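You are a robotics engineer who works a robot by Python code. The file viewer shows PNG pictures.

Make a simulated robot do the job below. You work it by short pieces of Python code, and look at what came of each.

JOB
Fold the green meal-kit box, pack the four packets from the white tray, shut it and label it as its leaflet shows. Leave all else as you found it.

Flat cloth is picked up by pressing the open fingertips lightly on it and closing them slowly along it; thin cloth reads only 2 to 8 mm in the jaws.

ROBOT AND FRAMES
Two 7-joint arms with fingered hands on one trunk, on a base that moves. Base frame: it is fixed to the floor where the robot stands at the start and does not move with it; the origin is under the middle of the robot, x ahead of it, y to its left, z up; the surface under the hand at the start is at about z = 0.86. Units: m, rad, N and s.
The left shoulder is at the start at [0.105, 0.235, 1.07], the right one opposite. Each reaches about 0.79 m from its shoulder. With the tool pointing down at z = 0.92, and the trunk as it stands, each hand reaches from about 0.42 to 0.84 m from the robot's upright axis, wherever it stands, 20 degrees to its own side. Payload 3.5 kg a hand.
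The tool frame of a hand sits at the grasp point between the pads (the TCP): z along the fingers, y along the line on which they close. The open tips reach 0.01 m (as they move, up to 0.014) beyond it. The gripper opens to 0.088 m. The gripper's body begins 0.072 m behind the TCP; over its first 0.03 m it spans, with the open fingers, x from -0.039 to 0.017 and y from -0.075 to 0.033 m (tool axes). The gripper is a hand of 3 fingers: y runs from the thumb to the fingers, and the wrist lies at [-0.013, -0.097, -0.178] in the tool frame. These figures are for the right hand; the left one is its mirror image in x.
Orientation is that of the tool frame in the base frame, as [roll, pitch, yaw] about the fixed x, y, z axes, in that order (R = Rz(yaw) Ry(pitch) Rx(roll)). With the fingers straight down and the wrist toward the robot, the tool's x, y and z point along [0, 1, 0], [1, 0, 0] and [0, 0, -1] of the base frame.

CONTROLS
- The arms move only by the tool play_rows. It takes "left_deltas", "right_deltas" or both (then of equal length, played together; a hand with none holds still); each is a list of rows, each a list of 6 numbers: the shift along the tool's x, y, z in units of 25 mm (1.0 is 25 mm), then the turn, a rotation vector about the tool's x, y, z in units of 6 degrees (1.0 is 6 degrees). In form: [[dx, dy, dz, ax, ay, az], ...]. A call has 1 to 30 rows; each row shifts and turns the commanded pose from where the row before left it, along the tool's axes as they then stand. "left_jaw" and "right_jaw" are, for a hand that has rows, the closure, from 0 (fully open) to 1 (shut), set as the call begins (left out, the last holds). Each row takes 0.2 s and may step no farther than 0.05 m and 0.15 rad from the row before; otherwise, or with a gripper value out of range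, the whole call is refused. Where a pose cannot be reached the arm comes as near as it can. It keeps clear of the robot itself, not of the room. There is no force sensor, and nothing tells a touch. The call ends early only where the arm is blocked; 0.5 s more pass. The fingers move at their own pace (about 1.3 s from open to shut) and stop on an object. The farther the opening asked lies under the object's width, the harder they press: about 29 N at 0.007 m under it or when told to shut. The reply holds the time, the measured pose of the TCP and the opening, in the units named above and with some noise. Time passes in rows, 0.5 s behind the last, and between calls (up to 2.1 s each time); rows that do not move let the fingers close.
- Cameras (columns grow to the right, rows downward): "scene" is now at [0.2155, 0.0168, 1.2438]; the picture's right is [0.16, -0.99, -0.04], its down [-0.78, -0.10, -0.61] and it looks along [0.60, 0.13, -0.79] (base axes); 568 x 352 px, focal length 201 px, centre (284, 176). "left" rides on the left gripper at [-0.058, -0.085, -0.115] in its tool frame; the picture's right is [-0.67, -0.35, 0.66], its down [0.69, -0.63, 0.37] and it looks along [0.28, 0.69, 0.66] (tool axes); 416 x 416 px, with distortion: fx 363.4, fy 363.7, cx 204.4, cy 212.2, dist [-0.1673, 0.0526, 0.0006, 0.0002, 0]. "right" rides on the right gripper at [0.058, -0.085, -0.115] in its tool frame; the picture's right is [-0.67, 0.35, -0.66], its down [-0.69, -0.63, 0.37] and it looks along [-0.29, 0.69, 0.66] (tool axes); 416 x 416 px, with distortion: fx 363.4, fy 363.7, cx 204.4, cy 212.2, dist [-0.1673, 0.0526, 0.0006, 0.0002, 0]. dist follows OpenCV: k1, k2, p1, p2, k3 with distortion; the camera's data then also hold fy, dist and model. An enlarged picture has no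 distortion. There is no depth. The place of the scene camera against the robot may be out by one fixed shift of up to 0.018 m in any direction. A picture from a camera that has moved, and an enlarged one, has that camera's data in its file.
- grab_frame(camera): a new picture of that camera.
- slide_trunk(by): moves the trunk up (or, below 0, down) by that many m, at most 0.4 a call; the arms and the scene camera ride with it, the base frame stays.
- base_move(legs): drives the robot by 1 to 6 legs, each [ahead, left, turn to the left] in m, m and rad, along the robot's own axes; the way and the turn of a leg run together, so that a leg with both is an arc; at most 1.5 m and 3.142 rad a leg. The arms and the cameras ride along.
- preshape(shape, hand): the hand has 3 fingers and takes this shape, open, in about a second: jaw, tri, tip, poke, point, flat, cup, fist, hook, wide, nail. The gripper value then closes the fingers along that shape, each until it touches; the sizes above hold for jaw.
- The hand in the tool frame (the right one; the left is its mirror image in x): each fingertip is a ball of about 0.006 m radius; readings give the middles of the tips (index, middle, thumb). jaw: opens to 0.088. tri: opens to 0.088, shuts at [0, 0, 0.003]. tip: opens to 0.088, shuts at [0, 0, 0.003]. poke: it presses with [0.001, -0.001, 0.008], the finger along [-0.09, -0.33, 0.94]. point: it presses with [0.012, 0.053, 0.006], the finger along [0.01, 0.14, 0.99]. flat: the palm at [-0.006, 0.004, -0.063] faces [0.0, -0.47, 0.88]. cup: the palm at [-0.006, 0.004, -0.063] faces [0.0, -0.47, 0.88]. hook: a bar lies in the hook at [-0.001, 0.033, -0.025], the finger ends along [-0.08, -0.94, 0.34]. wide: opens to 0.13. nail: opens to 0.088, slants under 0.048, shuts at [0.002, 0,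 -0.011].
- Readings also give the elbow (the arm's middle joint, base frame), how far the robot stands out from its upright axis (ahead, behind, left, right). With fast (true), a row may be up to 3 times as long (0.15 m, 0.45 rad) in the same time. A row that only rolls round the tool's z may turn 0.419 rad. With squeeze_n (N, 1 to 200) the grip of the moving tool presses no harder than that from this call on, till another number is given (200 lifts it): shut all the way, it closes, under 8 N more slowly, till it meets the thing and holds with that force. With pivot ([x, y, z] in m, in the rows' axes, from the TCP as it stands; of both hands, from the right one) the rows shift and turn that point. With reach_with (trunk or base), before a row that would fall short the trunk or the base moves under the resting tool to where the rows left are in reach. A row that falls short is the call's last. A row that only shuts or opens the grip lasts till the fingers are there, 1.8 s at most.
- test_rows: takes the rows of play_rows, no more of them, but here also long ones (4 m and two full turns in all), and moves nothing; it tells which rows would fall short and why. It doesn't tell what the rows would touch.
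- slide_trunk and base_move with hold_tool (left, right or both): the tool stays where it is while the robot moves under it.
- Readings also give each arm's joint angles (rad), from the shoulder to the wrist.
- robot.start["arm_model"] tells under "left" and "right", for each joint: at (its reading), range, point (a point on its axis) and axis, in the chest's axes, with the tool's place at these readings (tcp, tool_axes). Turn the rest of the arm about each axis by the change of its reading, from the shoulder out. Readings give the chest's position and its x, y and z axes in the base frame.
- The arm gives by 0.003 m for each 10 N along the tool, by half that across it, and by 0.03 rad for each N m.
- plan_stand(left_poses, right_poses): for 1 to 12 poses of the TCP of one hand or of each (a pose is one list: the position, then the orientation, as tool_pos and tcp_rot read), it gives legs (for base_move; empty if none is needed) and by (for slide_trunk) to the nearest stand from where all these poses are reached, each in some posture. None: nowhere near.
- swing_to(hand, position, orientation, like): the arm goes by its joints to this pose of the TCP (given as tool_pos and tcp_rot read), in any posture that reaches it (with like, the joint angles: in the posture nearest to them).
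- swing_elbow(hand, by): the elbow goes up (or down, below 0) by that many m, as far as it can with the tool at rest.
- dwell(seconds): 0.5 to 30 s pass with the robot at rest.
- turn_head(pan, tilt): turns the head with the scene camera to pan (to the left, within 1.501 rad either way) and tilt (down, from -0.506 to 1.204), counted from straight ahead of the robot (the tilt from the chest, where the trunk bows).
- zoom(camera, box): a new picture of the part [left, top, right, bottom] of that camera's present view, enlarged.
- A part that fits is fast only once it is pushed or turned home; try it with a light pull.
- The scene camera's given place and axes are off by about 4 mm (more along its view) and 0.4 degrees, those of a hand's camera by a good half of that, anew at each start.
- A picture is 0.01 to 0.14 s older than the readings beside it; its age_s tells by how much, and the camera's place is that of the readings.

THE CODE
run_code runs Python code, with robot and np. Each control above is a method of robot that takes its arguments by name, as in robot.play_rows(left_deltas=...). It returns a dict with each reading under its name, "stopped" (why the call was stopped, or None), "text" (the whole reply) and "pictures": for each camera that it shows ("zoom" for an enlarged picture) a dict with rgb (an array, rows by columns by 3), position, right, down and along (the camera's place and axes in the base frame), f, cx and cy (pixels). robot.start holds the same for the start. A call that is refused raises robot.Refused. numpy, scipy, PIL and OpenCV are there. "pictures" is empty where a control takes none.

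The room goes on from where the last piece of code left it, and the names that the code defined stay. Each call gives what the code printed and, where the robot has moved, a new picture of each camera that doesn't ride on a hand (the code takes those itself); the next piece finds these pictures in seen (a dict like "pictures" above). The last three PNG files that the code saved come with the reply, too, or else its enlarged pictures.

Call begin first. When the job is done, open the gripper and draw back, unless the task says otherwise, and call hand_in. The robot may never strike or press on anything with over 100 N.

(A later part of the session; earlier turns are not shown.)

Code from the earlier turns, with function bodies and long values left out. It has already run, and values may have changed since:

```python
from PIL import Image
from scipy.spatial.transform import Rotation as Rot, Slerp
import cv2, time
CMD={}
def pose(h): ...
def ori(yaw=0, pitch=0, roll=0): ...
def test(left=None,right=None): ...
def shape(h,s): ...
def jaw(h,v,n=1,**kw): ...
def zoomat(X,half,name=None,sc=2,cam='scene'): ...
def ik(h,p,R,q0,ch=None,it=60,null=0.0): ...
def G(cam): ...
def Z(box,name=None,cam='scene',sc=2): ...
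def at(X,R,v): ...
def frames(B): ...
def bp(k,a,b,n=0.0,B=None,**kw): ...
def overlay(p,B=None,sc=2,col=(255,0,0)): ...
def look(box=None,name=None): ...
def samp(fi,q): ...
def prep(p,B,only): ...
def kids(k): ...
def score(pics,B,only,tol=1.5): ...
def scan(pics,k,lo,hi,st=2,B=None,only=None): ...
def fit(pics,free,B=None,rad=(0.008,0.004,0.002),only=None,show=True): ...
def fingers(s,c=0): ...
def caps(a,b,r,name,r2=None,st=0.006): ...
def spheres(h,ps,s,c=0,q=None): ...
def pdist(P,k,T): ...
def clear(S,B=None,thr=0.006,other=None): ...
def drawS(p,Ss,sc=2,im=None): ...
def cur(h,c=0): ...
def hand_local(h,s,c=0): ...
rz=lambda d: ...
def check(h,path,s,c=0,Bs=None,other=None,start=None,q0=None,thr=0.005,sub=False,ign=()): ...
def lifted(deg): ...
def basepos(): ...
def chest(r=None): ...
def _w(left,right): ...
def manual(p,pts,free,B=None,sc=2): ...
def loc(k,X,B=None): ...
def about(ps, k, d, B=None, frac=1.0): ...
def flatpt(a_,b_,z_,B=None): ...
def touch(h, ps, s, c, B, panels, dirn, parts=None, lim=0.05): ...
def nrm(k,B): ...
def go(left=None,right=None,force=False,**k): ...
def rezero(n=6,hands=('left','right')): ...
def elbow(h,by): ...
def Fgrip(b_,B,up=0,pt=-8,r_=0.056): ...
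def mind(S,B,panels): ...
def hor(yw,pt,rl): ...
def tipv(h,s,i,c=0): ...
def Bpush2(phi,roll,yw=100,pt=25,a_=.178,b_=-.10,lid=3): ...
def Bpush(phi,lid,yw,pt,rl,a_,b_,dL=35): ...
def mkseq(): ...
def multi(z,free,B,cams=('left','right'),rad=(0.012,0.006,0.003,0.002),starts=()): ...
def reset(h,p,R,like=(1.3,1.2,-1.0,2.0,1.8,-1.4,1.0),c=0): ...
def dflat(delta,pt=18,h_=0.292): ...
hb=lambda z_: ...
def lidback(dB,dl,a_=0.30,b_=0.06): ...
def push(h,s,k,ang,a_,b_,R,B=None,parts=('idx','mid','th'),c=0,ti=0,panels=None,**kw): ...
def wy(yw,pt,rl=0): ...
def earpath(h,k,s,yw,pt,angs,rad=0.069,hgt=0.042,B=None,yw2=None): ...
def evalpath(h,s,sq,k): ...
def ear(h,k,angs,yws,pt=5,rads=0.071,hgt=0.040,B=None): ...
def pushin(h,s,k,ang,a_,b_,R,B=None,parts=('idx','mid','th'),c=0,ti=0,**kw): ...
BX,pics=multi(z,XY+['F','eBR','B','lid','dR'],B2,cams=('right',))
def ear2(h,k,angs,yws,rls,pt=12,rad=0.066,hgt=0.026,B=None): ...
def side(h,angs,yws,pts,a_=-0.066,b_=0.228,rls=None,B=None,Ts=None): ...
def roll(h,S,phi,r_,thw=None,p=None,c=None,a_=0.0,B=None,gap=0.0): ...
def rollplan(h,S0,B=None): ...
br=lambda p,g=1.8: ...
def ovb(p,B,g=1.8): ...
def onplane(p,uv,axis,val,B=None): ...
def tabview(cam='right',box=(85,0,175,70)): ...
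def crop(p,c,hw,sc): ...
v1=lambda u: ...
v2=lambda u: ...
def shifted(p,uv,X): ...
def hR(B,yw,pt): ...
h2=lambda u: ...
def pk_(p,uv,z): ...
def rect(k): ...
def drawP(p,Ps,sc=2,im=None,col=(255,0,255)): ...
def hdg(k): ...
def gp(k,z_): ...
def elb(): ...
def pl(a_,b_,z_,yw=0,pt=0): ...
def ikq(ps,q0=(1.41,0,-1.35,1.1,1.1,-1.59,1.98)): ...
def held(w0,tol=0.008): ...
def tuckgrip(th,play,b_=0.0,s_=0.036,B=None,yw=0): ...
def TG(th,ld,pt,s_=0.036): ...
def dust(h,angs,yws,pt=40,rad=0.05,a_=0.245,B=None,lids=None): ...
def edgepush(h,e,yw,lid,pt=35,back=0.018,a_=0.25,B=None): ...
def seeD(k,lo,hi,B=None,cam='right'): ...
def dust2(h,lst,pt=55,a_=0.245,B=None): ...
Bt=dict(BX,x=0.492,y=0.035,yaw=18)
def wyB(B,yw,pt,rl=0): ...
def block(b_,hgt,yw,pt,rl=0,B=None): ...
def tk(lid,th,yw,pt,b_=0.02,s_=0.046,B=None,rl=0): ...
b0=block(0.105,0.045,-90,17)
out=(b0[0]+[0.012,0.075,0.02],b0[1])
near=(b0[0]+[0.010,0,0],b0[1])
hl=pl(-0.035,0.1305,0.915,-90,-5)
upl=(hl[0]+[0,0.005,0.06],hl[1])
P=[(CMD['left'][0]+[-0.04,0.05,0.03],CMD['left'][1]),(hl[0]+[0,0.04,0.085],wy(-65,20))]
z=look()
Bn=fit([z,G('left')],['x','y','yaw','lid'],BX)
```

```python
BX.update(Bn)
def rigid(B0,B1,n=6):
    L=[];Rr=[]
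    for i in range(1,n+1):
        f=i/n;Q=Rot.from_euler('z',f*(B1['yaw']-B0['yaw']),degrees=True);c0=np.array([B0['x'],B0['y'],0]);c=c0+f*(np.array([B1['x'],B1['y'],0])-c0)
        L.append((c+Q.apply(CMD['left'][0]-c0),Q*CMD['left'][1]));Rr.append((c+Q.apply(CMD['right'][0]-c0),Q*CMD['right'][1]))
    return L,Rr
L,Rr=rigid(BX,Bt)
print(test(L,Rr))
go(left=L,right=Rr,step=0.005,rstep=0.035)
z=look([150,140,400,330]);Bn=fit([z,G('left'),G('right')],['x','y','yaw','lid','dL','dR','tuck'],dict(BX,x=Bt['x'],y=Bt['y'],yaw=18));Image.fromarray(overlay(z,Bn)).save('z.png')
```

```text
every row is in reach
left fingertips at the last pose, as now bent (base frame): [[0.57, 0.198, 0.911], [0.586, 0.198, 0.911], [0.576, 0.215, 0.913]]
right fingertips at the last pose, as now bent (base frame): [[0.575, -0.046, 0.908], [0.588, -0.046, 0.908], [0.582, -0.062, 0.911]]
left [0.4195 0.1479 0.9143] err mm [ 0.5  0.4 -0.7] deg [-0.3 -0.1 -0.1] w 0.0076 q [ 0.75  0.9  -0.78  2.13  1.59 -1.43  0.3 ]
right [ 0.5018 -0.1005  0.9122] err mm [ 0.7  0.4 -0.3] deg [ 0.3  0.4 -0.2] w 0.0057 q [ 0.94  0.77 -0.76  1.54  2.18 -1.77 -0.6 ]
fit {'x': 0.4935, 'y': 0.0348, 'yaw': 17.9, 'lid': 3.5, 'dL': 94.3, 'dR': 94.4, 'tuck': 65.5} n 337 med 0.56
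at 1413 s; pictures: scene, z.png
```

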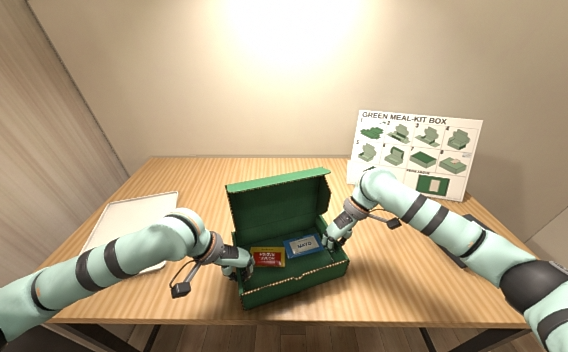

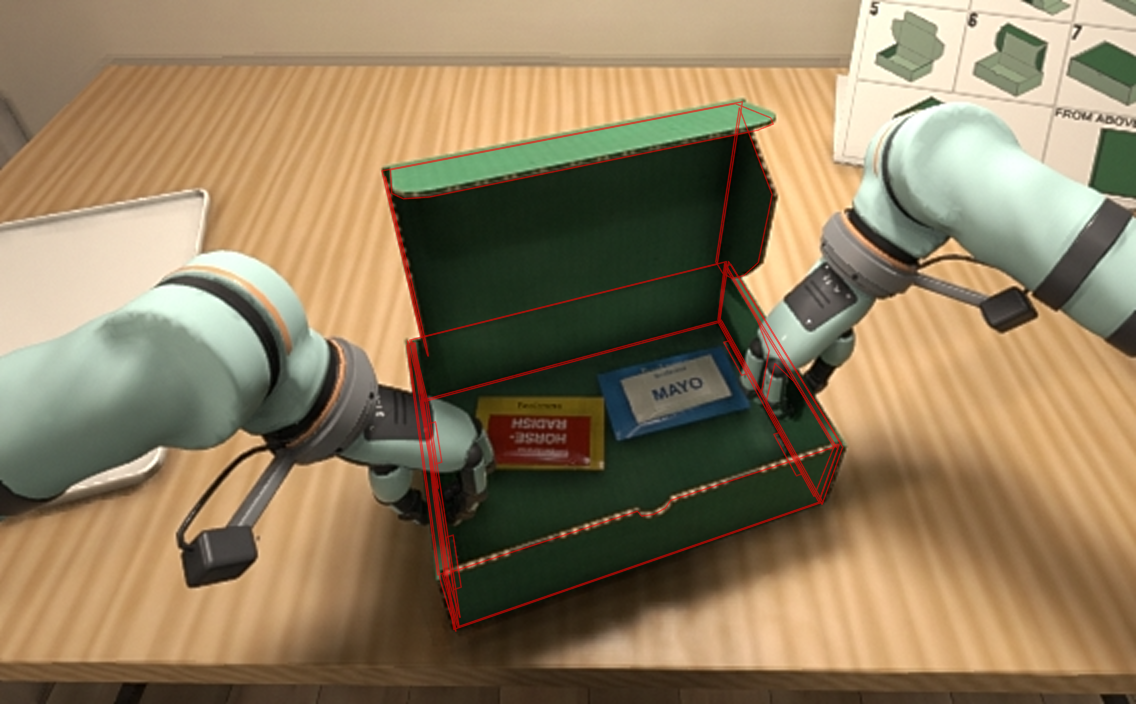

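```python
BX.update(Bn)
jaw('left',0.55)
p,R=CMD['left'];go(left=(p+[0,0.003,0.065],R),step=0.015)
b0=block(0.045,0.045,-105,28,-5)
ex=Rot.from_euler('z',BX['yaw'],degrees=True).apply([1,0,0]);ey=Rot.from_euler('z',BX['yaw'],degrees=True).apply([0,1,0])
P=[(flatpt(-0.02,0.24,0.99,BX),wy(-90,15)),(flatpt(0.09,0.25,0.96,BX),wy(-95,25)),(b0[0]+ex*0.006+ey*0.10+[0,0,0.03],wy(-100,28,-5)),(b0[0]+ex*0.008,b0[1])]
q=check('left',P[:1],'jaw',0.55,BX,other=cur('right',1),sub=True,thr=0.012)
q=check('left',P[1:],'point',0,BX,other=cur('right',1),sub=True,thr=0.012,q0=q,start=P[0])
print(test(P+[b0],None))
```

```text
left jaw 0.55 [[-0.0046, 0.0247, 0.0031], [0.0105, 0.026, 0.0035], [0.0005, -0.0264, 0.0017]] 0.0393
left [0.4177 0.1501 0.9807] err mm [-1.4 -0.3  0.7] deg [-0.2 -0.1  0.1] w 0.0393 q [ 0.89  0.98 -0.74  2.2   1.78 -1.5   0.42]
l 0 ok m 0.32 q4 2.20 {}
l 0 ok m 0.42 q4 1.60 {}
l 1 ok m 0.38 q4 1.20 {}
l 2 ok m 0.47 q4 0.91 {'idx2:B': 10, 'idx3:B': 7, 'idx2:lid': 10, 'idx3:lid': 10, 'idx2:dL': 12, 'th3:B': 12}
every row is in reach
left fingertips at the last pose, as now bent (base frame): [[0.719, 0.147, 0.888], [0.734, 0.142, 0.888], [0.733, 0.19, 0.865]]
at 1416 s; pictures: scene
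```

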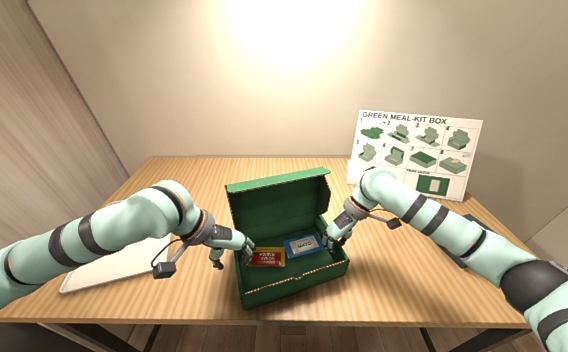

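```python
go(left=P[:1],step=0.02)
shape('left','point');jaw('left',0)
go(left=P[1:],step=0.015)
z=look();pL=G('left');Bn=fit([z,pL,G('right')],['x','y','yaw','lid','B'],BX)
Image.fromarray(overlay(z,Bn)).save('z.png');Image.fromarray(overlay(pL,Bn,1.5)).save('l.png')
print(loc('B',pose('left')[0]+pose('left')[1].apply(tipv('left','point',0)),Bn))
```

```text
left [0.4003 0.2565 0.9896] err mm [-0.3 -0.4 -0.4] deg [ 0.2 -0.4  0.3] w 0.0393 q [ 0.23  1.23 -0.16  2.21  2.09 -1.14 -0.34]
left point [[-0.0116, 0.0563, -0.0019], [0.0084, -0.0075, -0.0426], [-0.0171, 0.0278, -0.0232]] 0.0
left jaw 0 [[-0.0105, 0.0533, 0.0001], [0.0087, -0.0063, -0.0482], [-0.0151, 0.0262, -0.0224]] 0.0806
left [0.5851 0.1571 0.8794] err mm [0.7 0.3 0.4] deg [-0.2 -0.1 -0. ] w 0.0806 q [ 0.86  0.51 -0.47  0.92  2.35 -1.57 -0.96]
fit {'x': 0.4946, 'y': 0.0339, 'yaw': 17.9, 'lid': 4.5, 'B': 87.3} n 295 med 0.51
[ 0.1319  0.0463 -0.0143]
at 1425 s; pictures: scene, z.png, l.png
```

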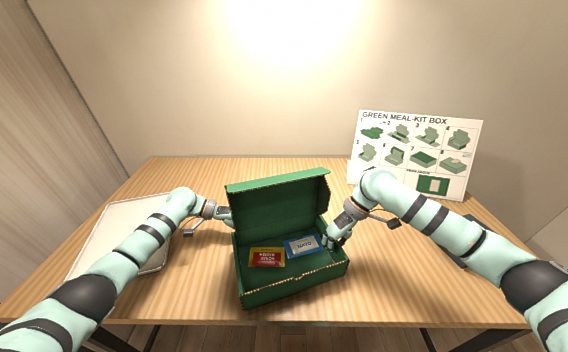

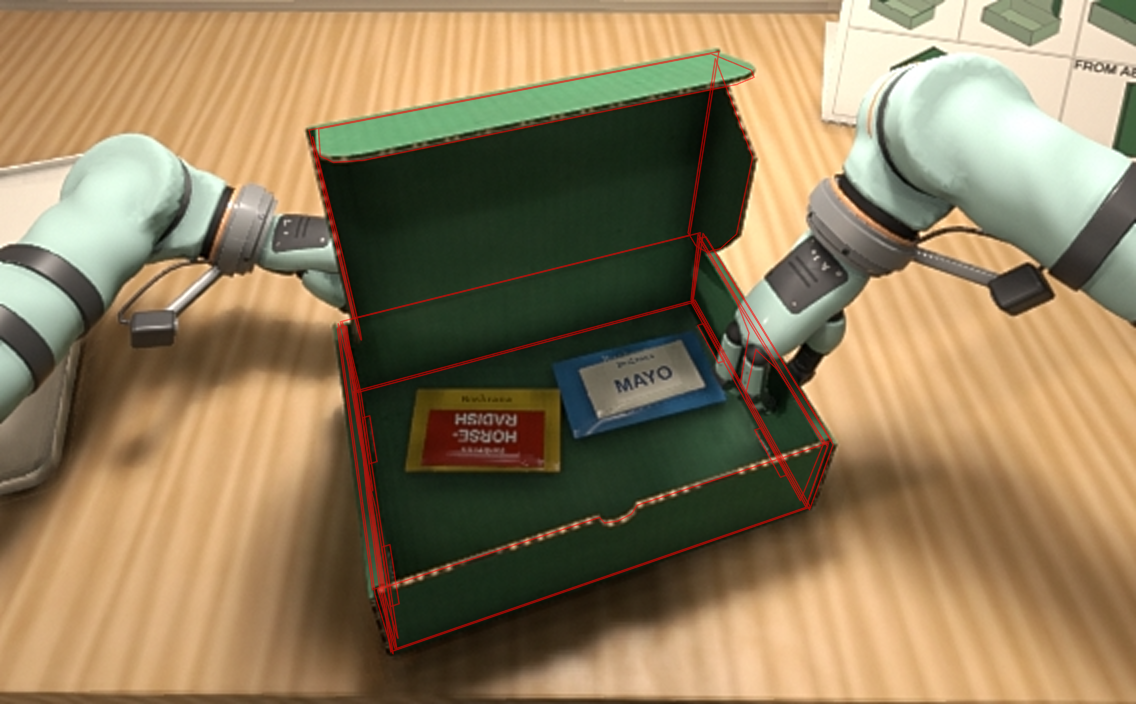

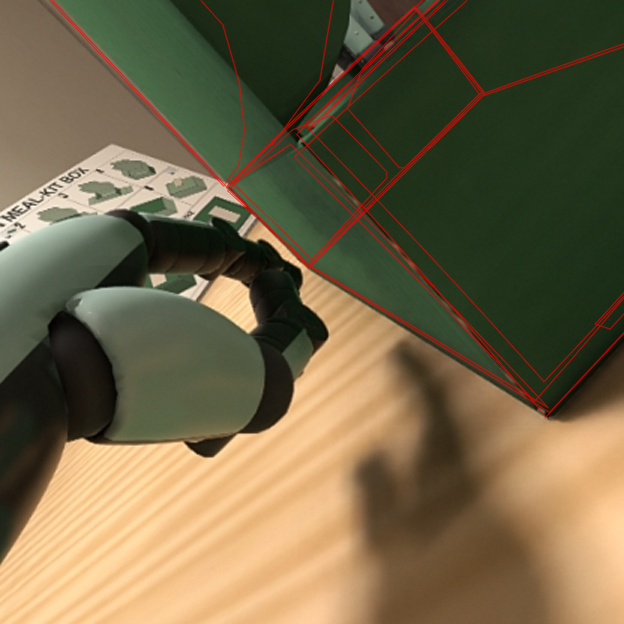

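```python
BX.update(Bn)
go(left=(CMD['left'][0]-ex*0.0062,CMD['left'][1]),step=0.003)
jaw('right',0.55)
p,R=CMD['right'];go(right=(p+[0,-0.003,0.065],R),step=0.015)
l0=BX['lid'];t0=BX['tuck']
T=[tk(l_,th,38,pt,b_=0.025,s_=0.046) for l_,th,pt in ((l0,t0,12),(13,75,16),(25,88,22),(37,98,28),(50,103,35),(60,105,41))]
P=[(flatpt(-0.05,-0.17,1.06,BX),wy(70,5)),(flatpt(-0.07,-0.12,1.17,BX),wy(50,12)),(T[0][0][0]+[0,0,0.03],T[0][0][1])]
q=check('right',P[:1],'jaw',0.55,BX,other=cur('left'),sub=True,thr=0.015)
q=check('right',P[1:],'point',0,BX,other=cur('left'),sub=True,thr=0.015,q0=q,start=P[0]);print(q)
check('right',[t[0] for t in T],'point',0,[t[1] for t in T],q0=q,start=P[-1],thr=0.008,other=cur('left'))
print(test(None,P+[t[0] for t in T]))
```

```text
left [0.5798 0.1553 0.8789] err mm [ 1.3  0.3 -0.1] deg [-0.2 -0.1 -0. ] w 0.0806 q [ 0.83  0.52 -0.47  0.98  2.34 -1.55 -0.94]
right jaw 0.55 [[0.0051, 0.0266, 0.0031], [-0.0095, 0.0246, 0.0028], [-0.0004, -0.0261, 0.0021]] 0.0385
right [ 0.5031 -0.1051  0.9777] err mm [ 2.  -1.2  0.2] deg [ 0.2  0.3 -0.3] w 0.0388 q [ 1.05  0.85 -0.76  1.61  2.33 -1.83 -0.49]
r 0 ok m 0.48 q4 1.75 {}
r 0 ok m 0.47 q4 2.04 {}
r 1 ok m 0.56 q4 1.95 {}
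[ 1.3791  0.8975 -0.8106  1.9496  1.7214 -1.3167  0.7452]
r 0 ok m 0.54 q4 1.97 {'idx3:tuck': 0, 'mid1:tuck': 8, 'mid2:tuck': 5, 'th3:tuck': 6}
r 1 ok m 0.37 q4 2.14 {'idx3:tuck': 0}
r 2 ok m 0.20 q4 2.31 {'idx3:tuck': 0}
r 3 ok m 0.12 q4 2.39 {'idx3:tuck': 0}
r 4 ok m 0.13 q4 2.39 {'idx3:tuck': -1}
r 5 ok m 0.20 q4 2.32 {'idx3:tuck': 0}
every row is in reach
right fingertips at the last pose, as now bent (base frame): [[0.532, 0.084, 0.965], [0.54, 0.073, 0.965], [0.504, 0.055, 0.932]]
at 1430 s; pictures: scene
```

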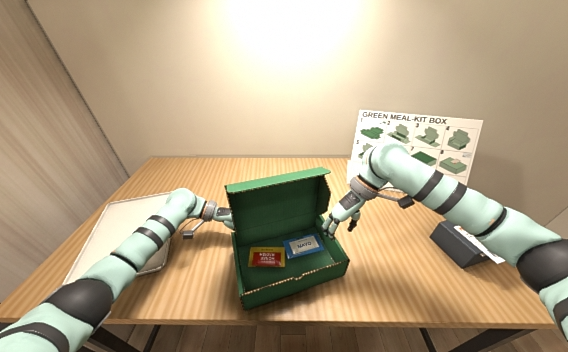

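```python
go(right=P[:1],step=0.02)
shape('right','point');jaw('right',0)
zi=look(name='in.png')
go(right=P[1:],step=0.02)
z=look();pr=G('right');Bn=fit([z,pr,G('left')],['x','y','yaw','lid','tuck'],BX)
Image.fromarray(overlay(z,Bn)).save('z.png');Image.fromarray(overlay(pr,Bn,1.5)).save('r.png')
```

```text
right [ 0.5015 -0.1445  1.0593] err mm [ 2.2 -1.3 -0.7] deg [ 0.1  0.1 -0. ] w 0.0388 q [ 0.98  1.1  -0.58  1.76  2.39 -1.61 -0.28]
right point [[0.0109, 0.0552, -0.0005], [-0.0077, -0.0071, -0.0434], [0.0154, 0.0288, -0.0221]] 0.0
right jaw 0 [[0.0105, 0.0532, 0.0], [-0.0082, -0.0061, -0.0482], [0.0155, 0.0251, -0.0228]] 0.0
right [0.5133 0.0212 1.1456] err mm [ 3.  -0.1 -2.3] deg [0.1 0.2 0.1] w 0.0807 q [ 1.38  0.9  -0.8   1.96  1.72 -1.32  0.75]
fit {'x': 0.4939, 'y': 0.0343, 'yaw': 18.3, 'lid': 5.5, 'tuck': 63.1} n 279 med 0.51
at 1437 s; pictures: scene, in.png, z.png, r.png
```

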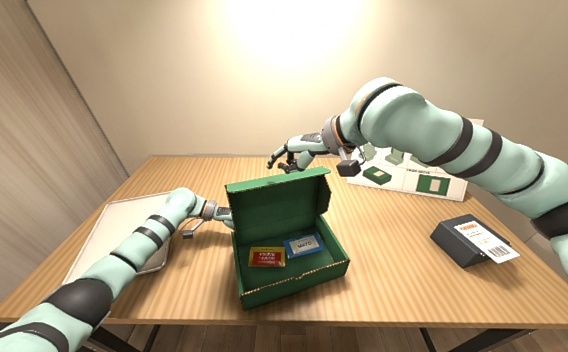

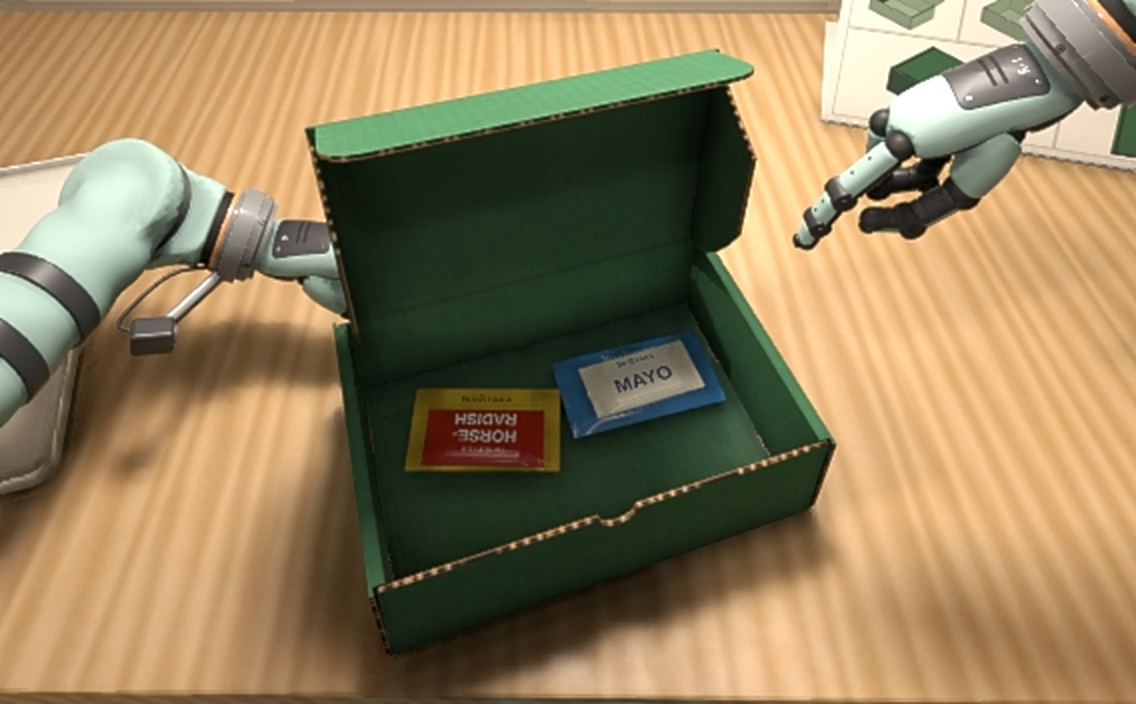

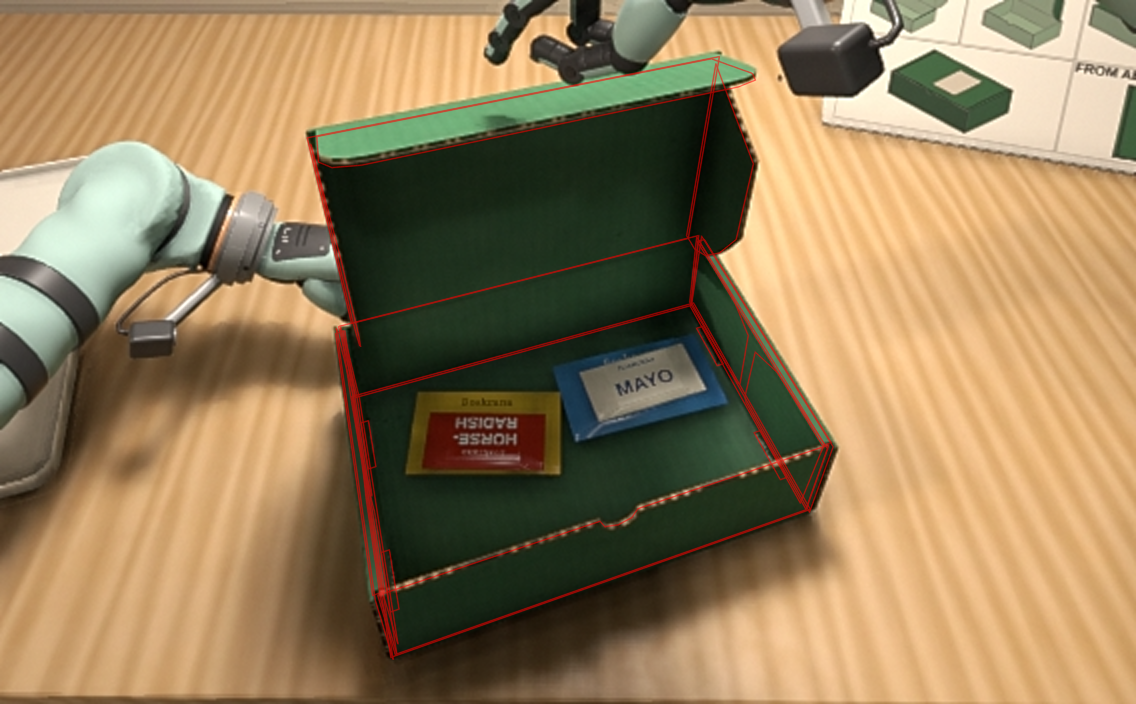

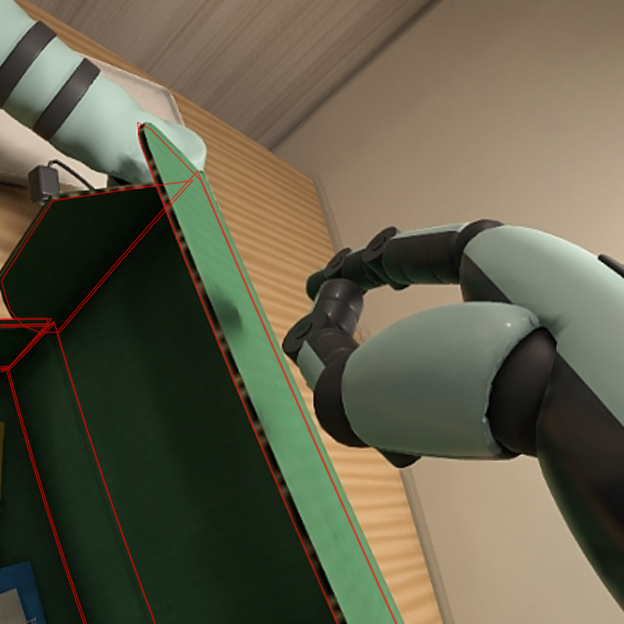

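```python
BX.update(Bn)
def seeT(lid,th,B=None,name=''):
    z=Z([170,150,380,320]);pr=G('right');pL=G('left');B=dict(B or BX,lid=lid,tuck=th)
    B=scan([z,pL],'lid',lid-12,lid+12,1,B=B,only=['lid','dL','dR']);B=scan([z,pr],'tuck',th-16,th+14,1,B=B)
    B=fit([z,pr,pL],['x','y','yaw','lid','tuck'],B)
    Image.fromarray(overlay(z,B)).save('z.png');Image.fromarray(overlay(pr,B,1.5)).save('r.png');Image.fromarray(overlay(pL,B,1.5)).save('l.png')
    print('tip on tuck',np.round(loc('tuck',pose('right')[0]+pose('right')[1].apply(tipv('right','point',0)),B),4),'left tip',np.round(loc('B',pose('left')[0]+pose('left')[1].apply(tipv('left','point',0)),B),4))
    return B
T=[tk(l_,th,38,pt,b_=0.025,s_=0.047) for l_,th,pt in ((BX['lid'],BX['tuck'],12),(9,70,14),(14,77,16),(25,89,22))]
go(right=T[0][0],step=0.008)
go(right=[t[0] for t in T[1:]],step=0.007,rstep=0.05)
Bn=seeT(25,88)
```

```text
right [0.5073 0.0203 1.1181] err mm [ 0.7 -0.4 -1. ] deg [ 0.2  0.  -0.4] w 0.0001 q [ 1.29  0.88 -0.8   2.    1.64 -1.3   0.76]
right [0.4493 0.0037 1.063 ] err mm [0.1 0.1 1.8] deg [ 0.2 -0.  -0.1] w 0.0001 q [ 0.93  0.97 -0.72  2.33  1.25 -1.1   0.8 ]
scan lid 14.0 score 1.34 med 0.74
scan tuck 92.0 score 0.85 med 0.60
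fit {'x': 0.4946, 'y': 0.0346, 'yaw': 18.1, 'lid': 14.0, 'tuck': 92.0} n 172 med 0.6
tip on tuck [ 0.41    0.0247 -0.0005] left tip [ 0.1325  0.0456 -0.0084]
at 1441 s; pictures: scene, z.png, r.png, l.png
```

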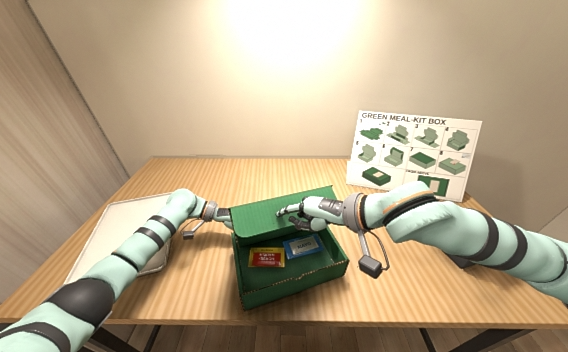

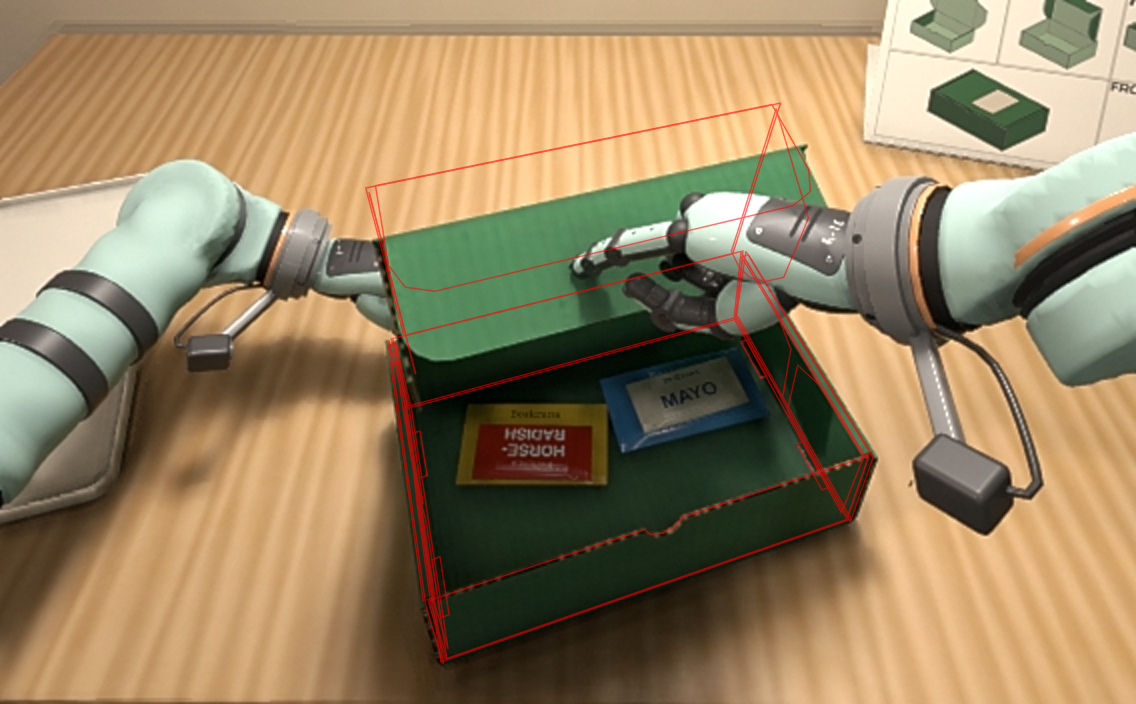

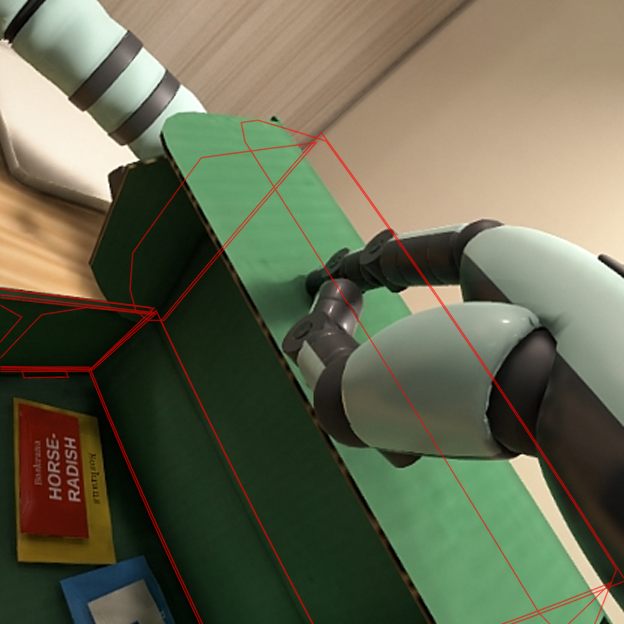

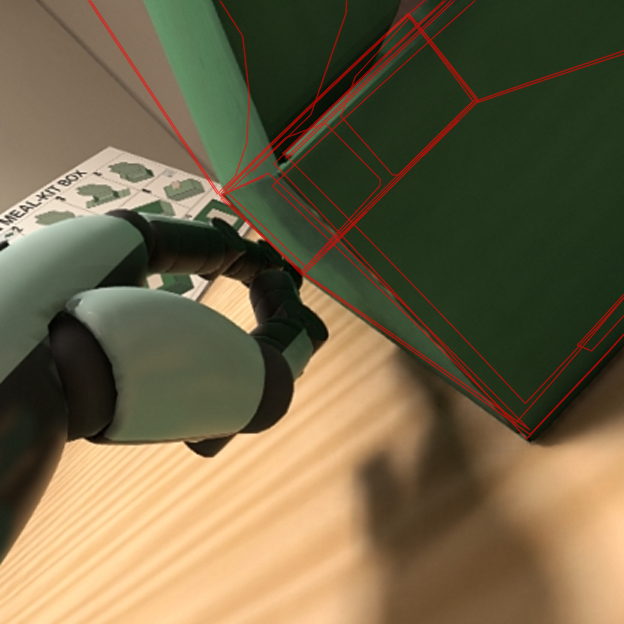

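```python
def seeT(lid,th,B=None,dl=8,dt=12):
    z=Z([170,150,380,320]);pr=G('right');pL=G('left');B=dict(B or BX,lid=lid,tuck=th);pics=[z,pr,pL]
    B=fit(pics,['x','y','yaw'],B,only=['base','F','SL','SR','TL','TR'],show=False)
    best=max((score(pics,dict(B,lid=l_,tuck=t_),['lid','tuck','dL','dR'],0.7),l_,t_) for l_ in np.arange(lid-dl,lid+dl+.1,1) for t_ in np.arange(th-dt,th+dt+.1,2));print(best)
    B=fit(pics,['x','y','yaw','lid','tuck'],dict(B,lid=float(best[1]),tuck=float(best[2])),rad=(0.003,0.002))
    Image.fromarray(overlay(z,B)).save('z.png');Image.fromarray(overlay(pr,B,1.5)).save('r.png');Image.fromarray(overlay(pL,B,1.5)).save('l.png')
    print('tip on tuck',np.round(loc('tuck',pose('right')[0]+pose('right')[1].apply(tipv('right','point',0)),B),4),'left tip',np.round(loc('B',pose('left')[0]+pose('left')[1].apply(tipv('left','point',0)),B),4))
    return B
Bn=seeT(25,86)
```

```text
(np.float32(3.9131968), np.float64(27.0), np.float64(84.0))
fit {'x': 0.4947, 'y': 0.0348, 'yaw': 18.1, 'lid': 26.9, 'tuck': 83.8} n 220 med 0.38
tip on tuck [ 0.372   0.0246 -0.0069] left tip [ 0.1325  0.0455 -0.0081]
at 1441 s; pictures: z.png, r.png, l.png
```

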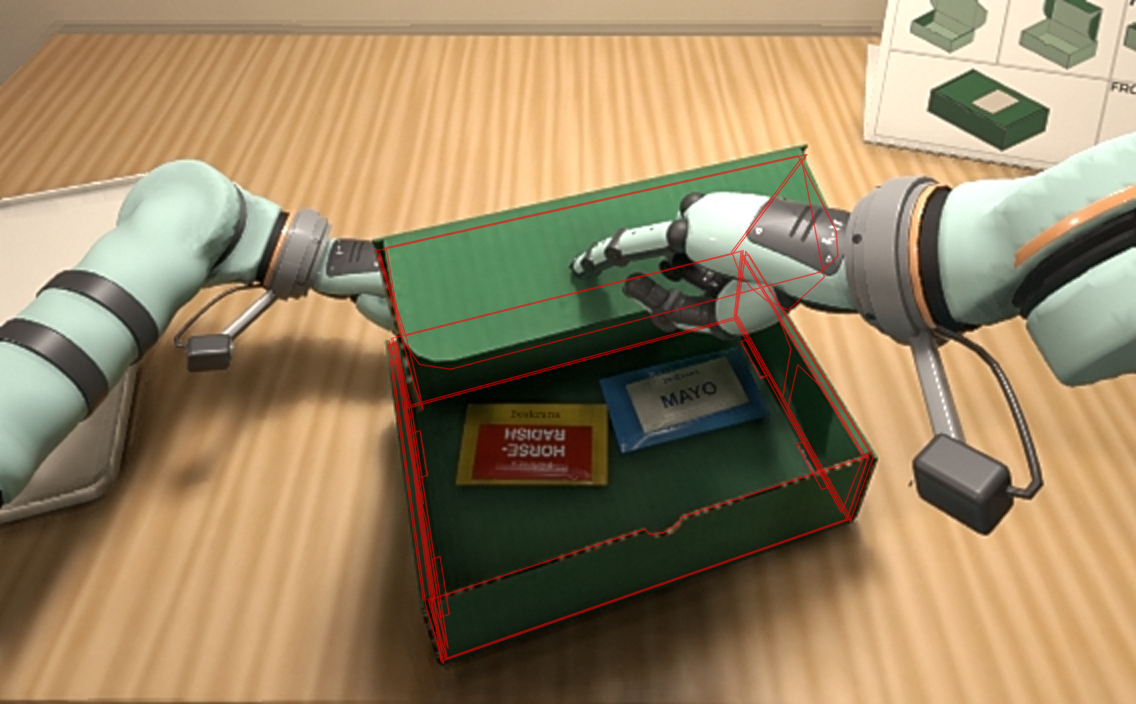

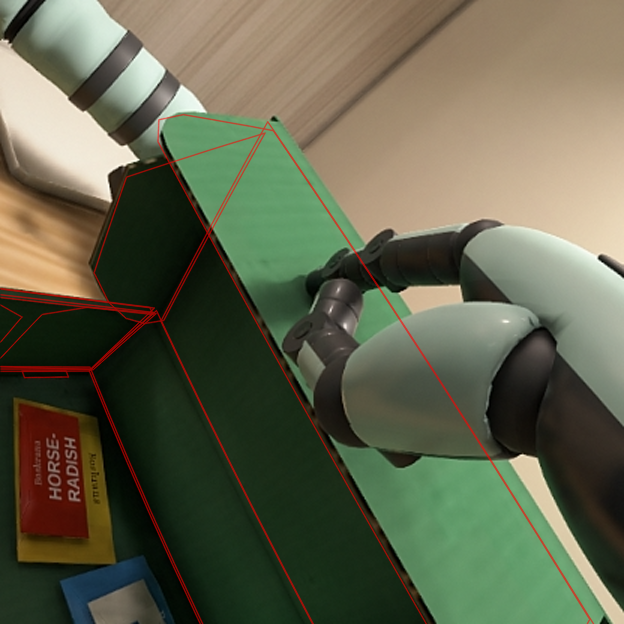

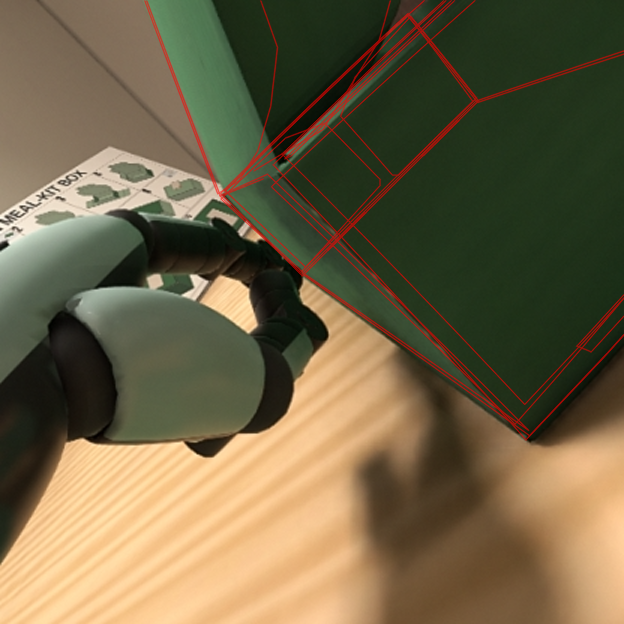

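```python
BX.update(Bn)
T=[tk(l_,th,38,pt,b_=0.025,s_=0.045) for l_,th,pt in ((31,94,25),(38,100,29),(47,104,34))]
go(right=[t[0] for t in T],step=0.006,rstep=0.05)
Bn=seeT(48,100,dl=5,dt=10)
```

```text
right [ 0.4182 -0.0026  0.9928] err mm [0.7 0.1 0.4] deg [-0.1  0.3  0. ] w 0.0804 q [ 0.49  0.92 -0.7   2.4   0.8  -0.76  0.61]
(np.float32(0.33769828), np.float64(48.0), np.float64(96.0))
fit {'x': 0.4944, 'y': 0.0338, 'yaw': 17.9, 'lid': 48.0, 'tuck': 100.7} n 92 med 0.19
tip on tuck [ 0.3713  0.0255 -0.0041] left tip [ 0.1327  0.0468 -0.0087]
at 1445 s; pictures: scene, z.png, r.png, l.png
```

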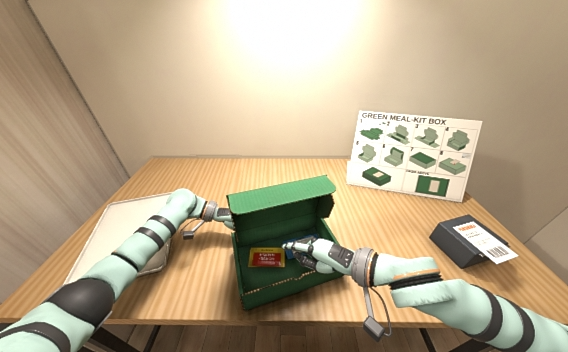

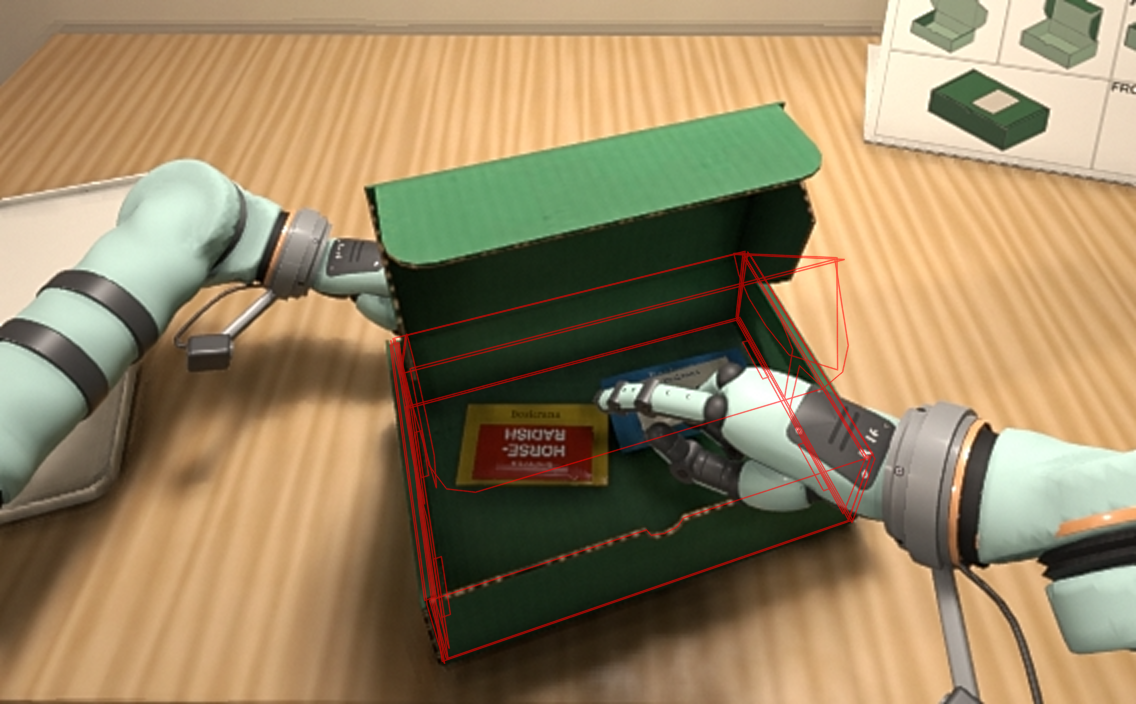

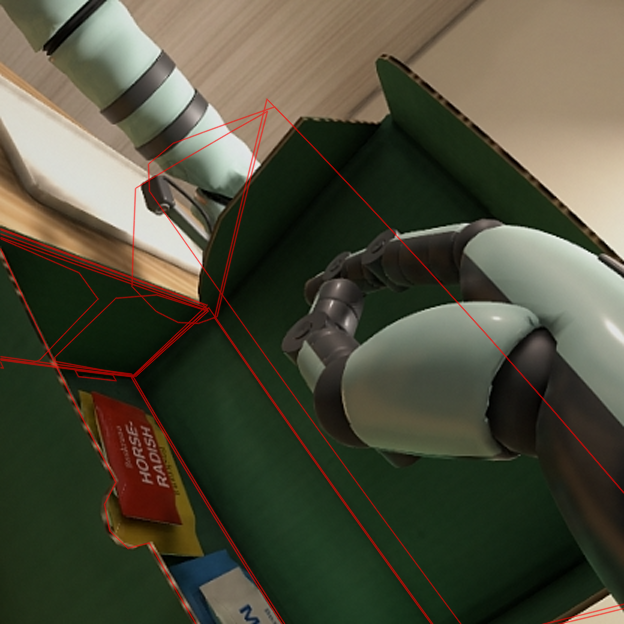

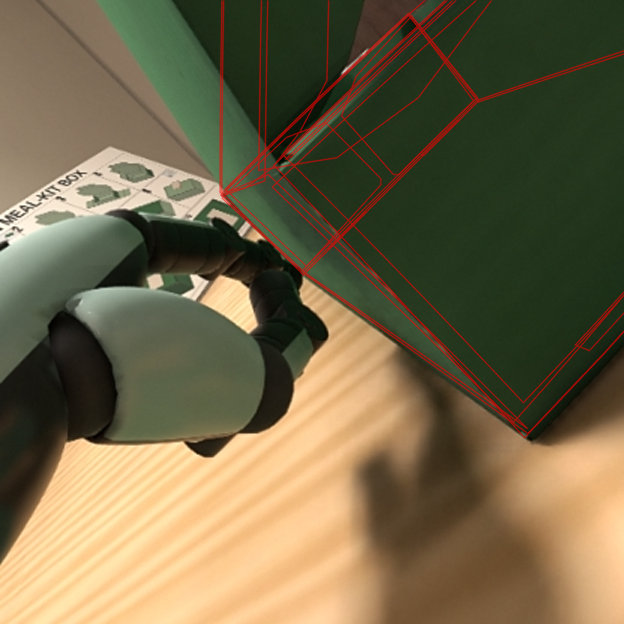

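```python
Bn=seeT(13,70,dl=6,dt=12)
pics=[Z([170,150,380,320]),G('right'),G('left')]
Bn=fit(pics,['x','y','yaw','lid','tuck','dL','dR','B'],Bn,rad=(0.005,0.003,0.002))
zR=zoomat(bp('B',0.162,-0.125,B=Bn)+[0,0,0.01]-ex*0.02,28,None)
zL=zoomat(bp('B',0.162,0.125,B=Bn)+[0,0,0.01]-ex*0.02,70,None,cam='left')
zL2=zoomat(bp('B',0.162,0.125,B=Bn)+[0,0,0.01]-ex*0.02,60,None,cam='right')
def brt(im,g=0.6): return (255*(im/255.)**g).astype(np.uint8)
Image.fromarray(cv2.resize(brt(zR['rgb']),None,fx=2,fy=2,interpolation=cv2.INTER_CUBIC)).save('z.png')
Image.fromarray(cv2.resize(brt(zL['rgb']),None,fx=2,fy=2,interpolation=cv2.INTER_CUBIC)).save('l.png')
Image.fromarray(cv2.resize(brt(zL2['rgb']),None,fx=2,fy=2,interpolation=cv2.INTER_CUBIC)).save('r.png')
```

```text
(np.float32(6.118445), np.float64(16.0), np.float64(70.0))
fit {'x': 0.4945, 'y': 0.0344, 'yaw': 18.2, 'lid': 15.5, 'tuck': 71.4} n 259 med 0.35
tip on tuck [0.4305 0.0252 0.0884] left tip [ 0.1327  0.0458 -0.0086]
fit {'x': 0.4945, 'y': 0.0342, 'yaw': 18.1, 'lid': 9.7, 'tuck': 74.3, 'dL': 93.8, 'dR': 95.9, 'B': 91.1} n 268 med 0.31
at 1445 s; pictures: z.png, l.png, r.png
```

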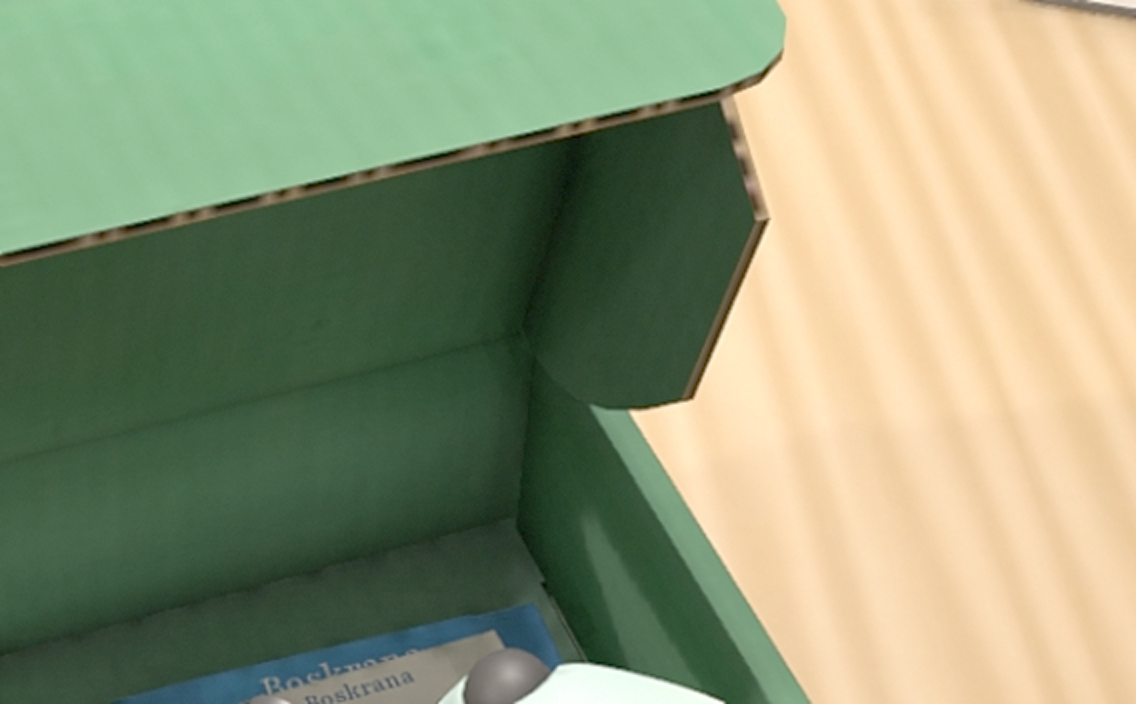

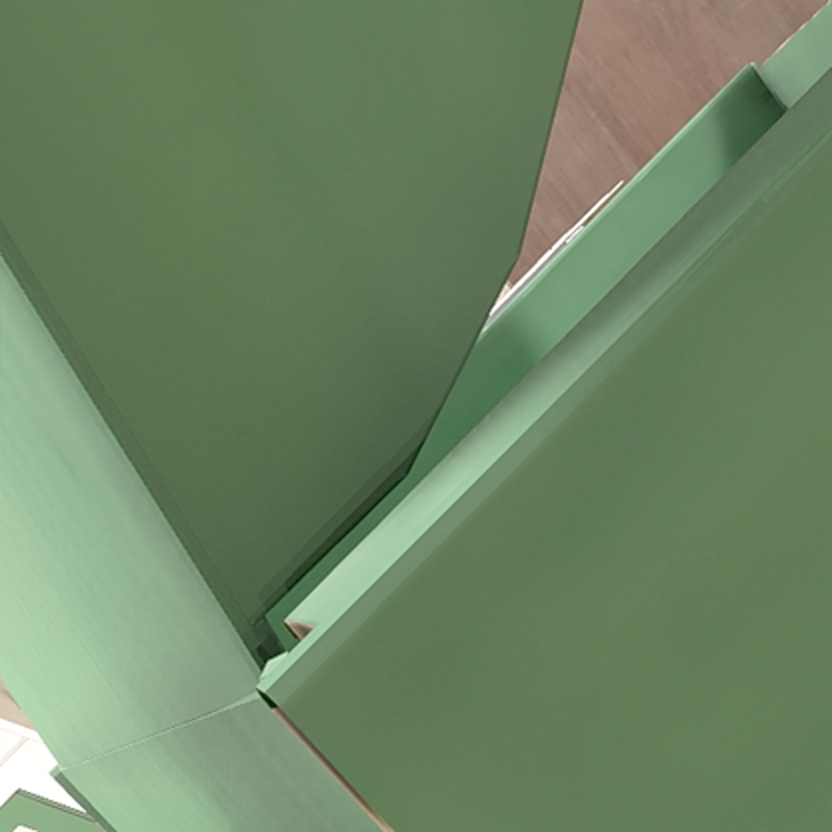

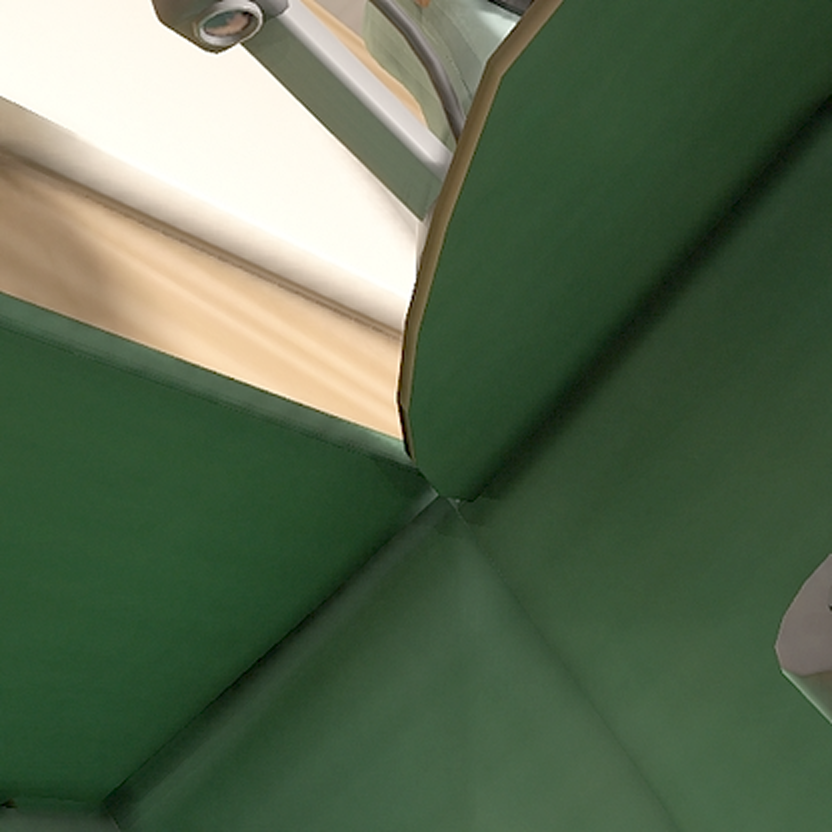

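```python
print(fingers('jaw',0),fingers('jaw',0.3),sep='\n')
Bf=fit(pics,['x','y','yaw','lid','tuck'],dict(Bn,B=89.5,lid=12),rad=(0.004,0.002));BX.update(Bf)
def cg(lid,th,s_=0.045,b_=0.025,yw=0,c=0,B=None,gap=0.0,sh='jaw'):
    B=dict(B or BX,lid=lid,tuck=th);X=bp('tuck',0.33+s_,b_,-0.0075,B=B);T=frames(B);P,r,n=hand_local('right',sh,c);m=np.array([x.startswith(('idx','mid')) for x in n])
    for pt in np.arange(60,-100,-0.25):
        R=Rot.from_euler('z',B['yaw'],degrees=True)*Rot.from_euler('y',-pt,degrees=True)*ori(yw,0)
        ps=at(X,R,tipv('right',sh,2,c));Q=ps[0]+R.apply(P[m])
        if (pdist(Q,'lid',T)-r[m]).min()<=gap: return ps,B,pt
for c,yw,s_ in ((0,0,0.045),(0,25,0.045),(0.2,0,0.045),(0.2,25,0.045),(0,0,0.035),(0.2,20,0.035)):
    ps,B,pt=cg(66,104,s_,0.025,yw,c)
    q,e,_=ik('right',*ps,np.array([1.2,0.8,-0.75,2.0,1.5,-1.5,1.0]),it=100)
    print(c,yw,s_,'pt',pt,ps[0],'e',round(e,4),q.round(2),np.round(loc('lid',ps[0]+ps[1].apply(tipv('right','jaw',0,c)),B),3),clear(spheres('right',ps,'jaw',c,q),B,0.008))
```

```text
[[ 0.006   0.038  -0.031 ]
 [ 0.006   0.045  -0.011 ]
 [ 0.006   0.049   0.002 ]
 [-0.01    0.05   -0.034 ]
 [-0.01    0.052  -0.012 ]
 [-0.0095  0.05    0.003 ]
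 [ 0.     -0.0365 -0.045 ]
 [ 0.     -0.046  -0.016 ]
 [ 0.     -0.05    0.001 ]]
[[ 0.0057  0.0302 -0.0307]
 [ 0.0057  0.0336 -0.0104]
 [ 0.0057  0.0358  0.0023]
 [-0.0097  0.0431 -0.0319]
 [-0.0097  0.0406 -0.0102]
 [-0.0093  0.0365  0.003 ]
 [ 0.     -0.0328 -0.045 ]
 [ 0.     -0.0367 -0.0154]
 [ 0.     -0.0371  0.0016]]
fit {'x': 0.4945, 'y': 0.0341, 'yaw': 18.1, 'lid': 12.1, 'tuck': 73.1} n 269 med 0.35
0 0 0.045 pt 8.5 [0.4558 0.0478 0.9727] e 0.0 [ 1.09  0.56 -1.1   2.16  1.06 -1.96  1.91] [ 0.243  0.031 -0.008] {'idx2:lid': 8, 'idx3:lid': 0, 'mid3:lid': 0, 'th1:lid': -1, 'th2:lid': 1, 'th1:tuck': -2, 'th2:tuck': 0, 'th3:tuck': 0}
0 25 0.045 pt 13.5 [0.4441 0.0661 0.9758] e 0.0001 [ 1.01  0.59 -1.04  2.2   0.93 -1.6   1.31] [ 0.257  0.072 -0.007] {'idx2:lid': 7, 'idx3:lid': 0, 'mid3:lid': 4, 'th1:lid': 4, 'th2:lid': 6, 'th1:tuck': 3, 'th2:tuck': 2, 'th3:tuck': 0}
0.2 0 0.045 pt 16.5 [0.4463 0.0446 0.9774] e 0.0001 [ 0.99  0.55 -1.09  2.26  0.86 -2.    1.91] [ 0.264  0.031 -0.007] {'idx2:lid': 7, 'idx3:lid': 0, 'mid3:lid': 0, 'th2:tuck': 4, 'th3:tuck': 0}
0.2 25 0.045 pt 23.75 [0.4356 0.0596 0.9807] e 0.0 [ 0.89  0.6  -1.05  2.3   0.65 -1.58  1.28] [ 0.278  0.065 -0.007] {'idx2:lid': 5, 'idx3:lid': 0, 'mid3:lid': 5, 'th2:tuck': 6, 'th3:tuck': 0}
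0 0 0.035 pt 2.25 [0.4582 0.0485 0.9771] e 0.0 [ 1.18  0.57 -1.1   2.1   1.24 -1.94  1.91] [ 0.24   0.031 -0.008] {'idx3:lid': 0, 'mid3:lid': 0, 'th1:lid': 1, 'th2:lid': -2, 'th1:tuck': 2, 'th2:tuck': -4, 'th3:tuck': -1}
0.2 20 0.035 pt 11.5 [0.4423 0.0582 0.9832] e 0.0001 [ 1.05  0.61 -1.05  2.22  1.   -1.69  1.46] [ 0.268  0.058 -0.007] {'idx2:lid': 8, 'idx3:lid': 0, 'mid3:lid': 3, 'th2:lid': 8, 'th2:tuck': 3, 'th3:tuck': 0}
at 1445 s; pictures: none, as the robot has not moved
```

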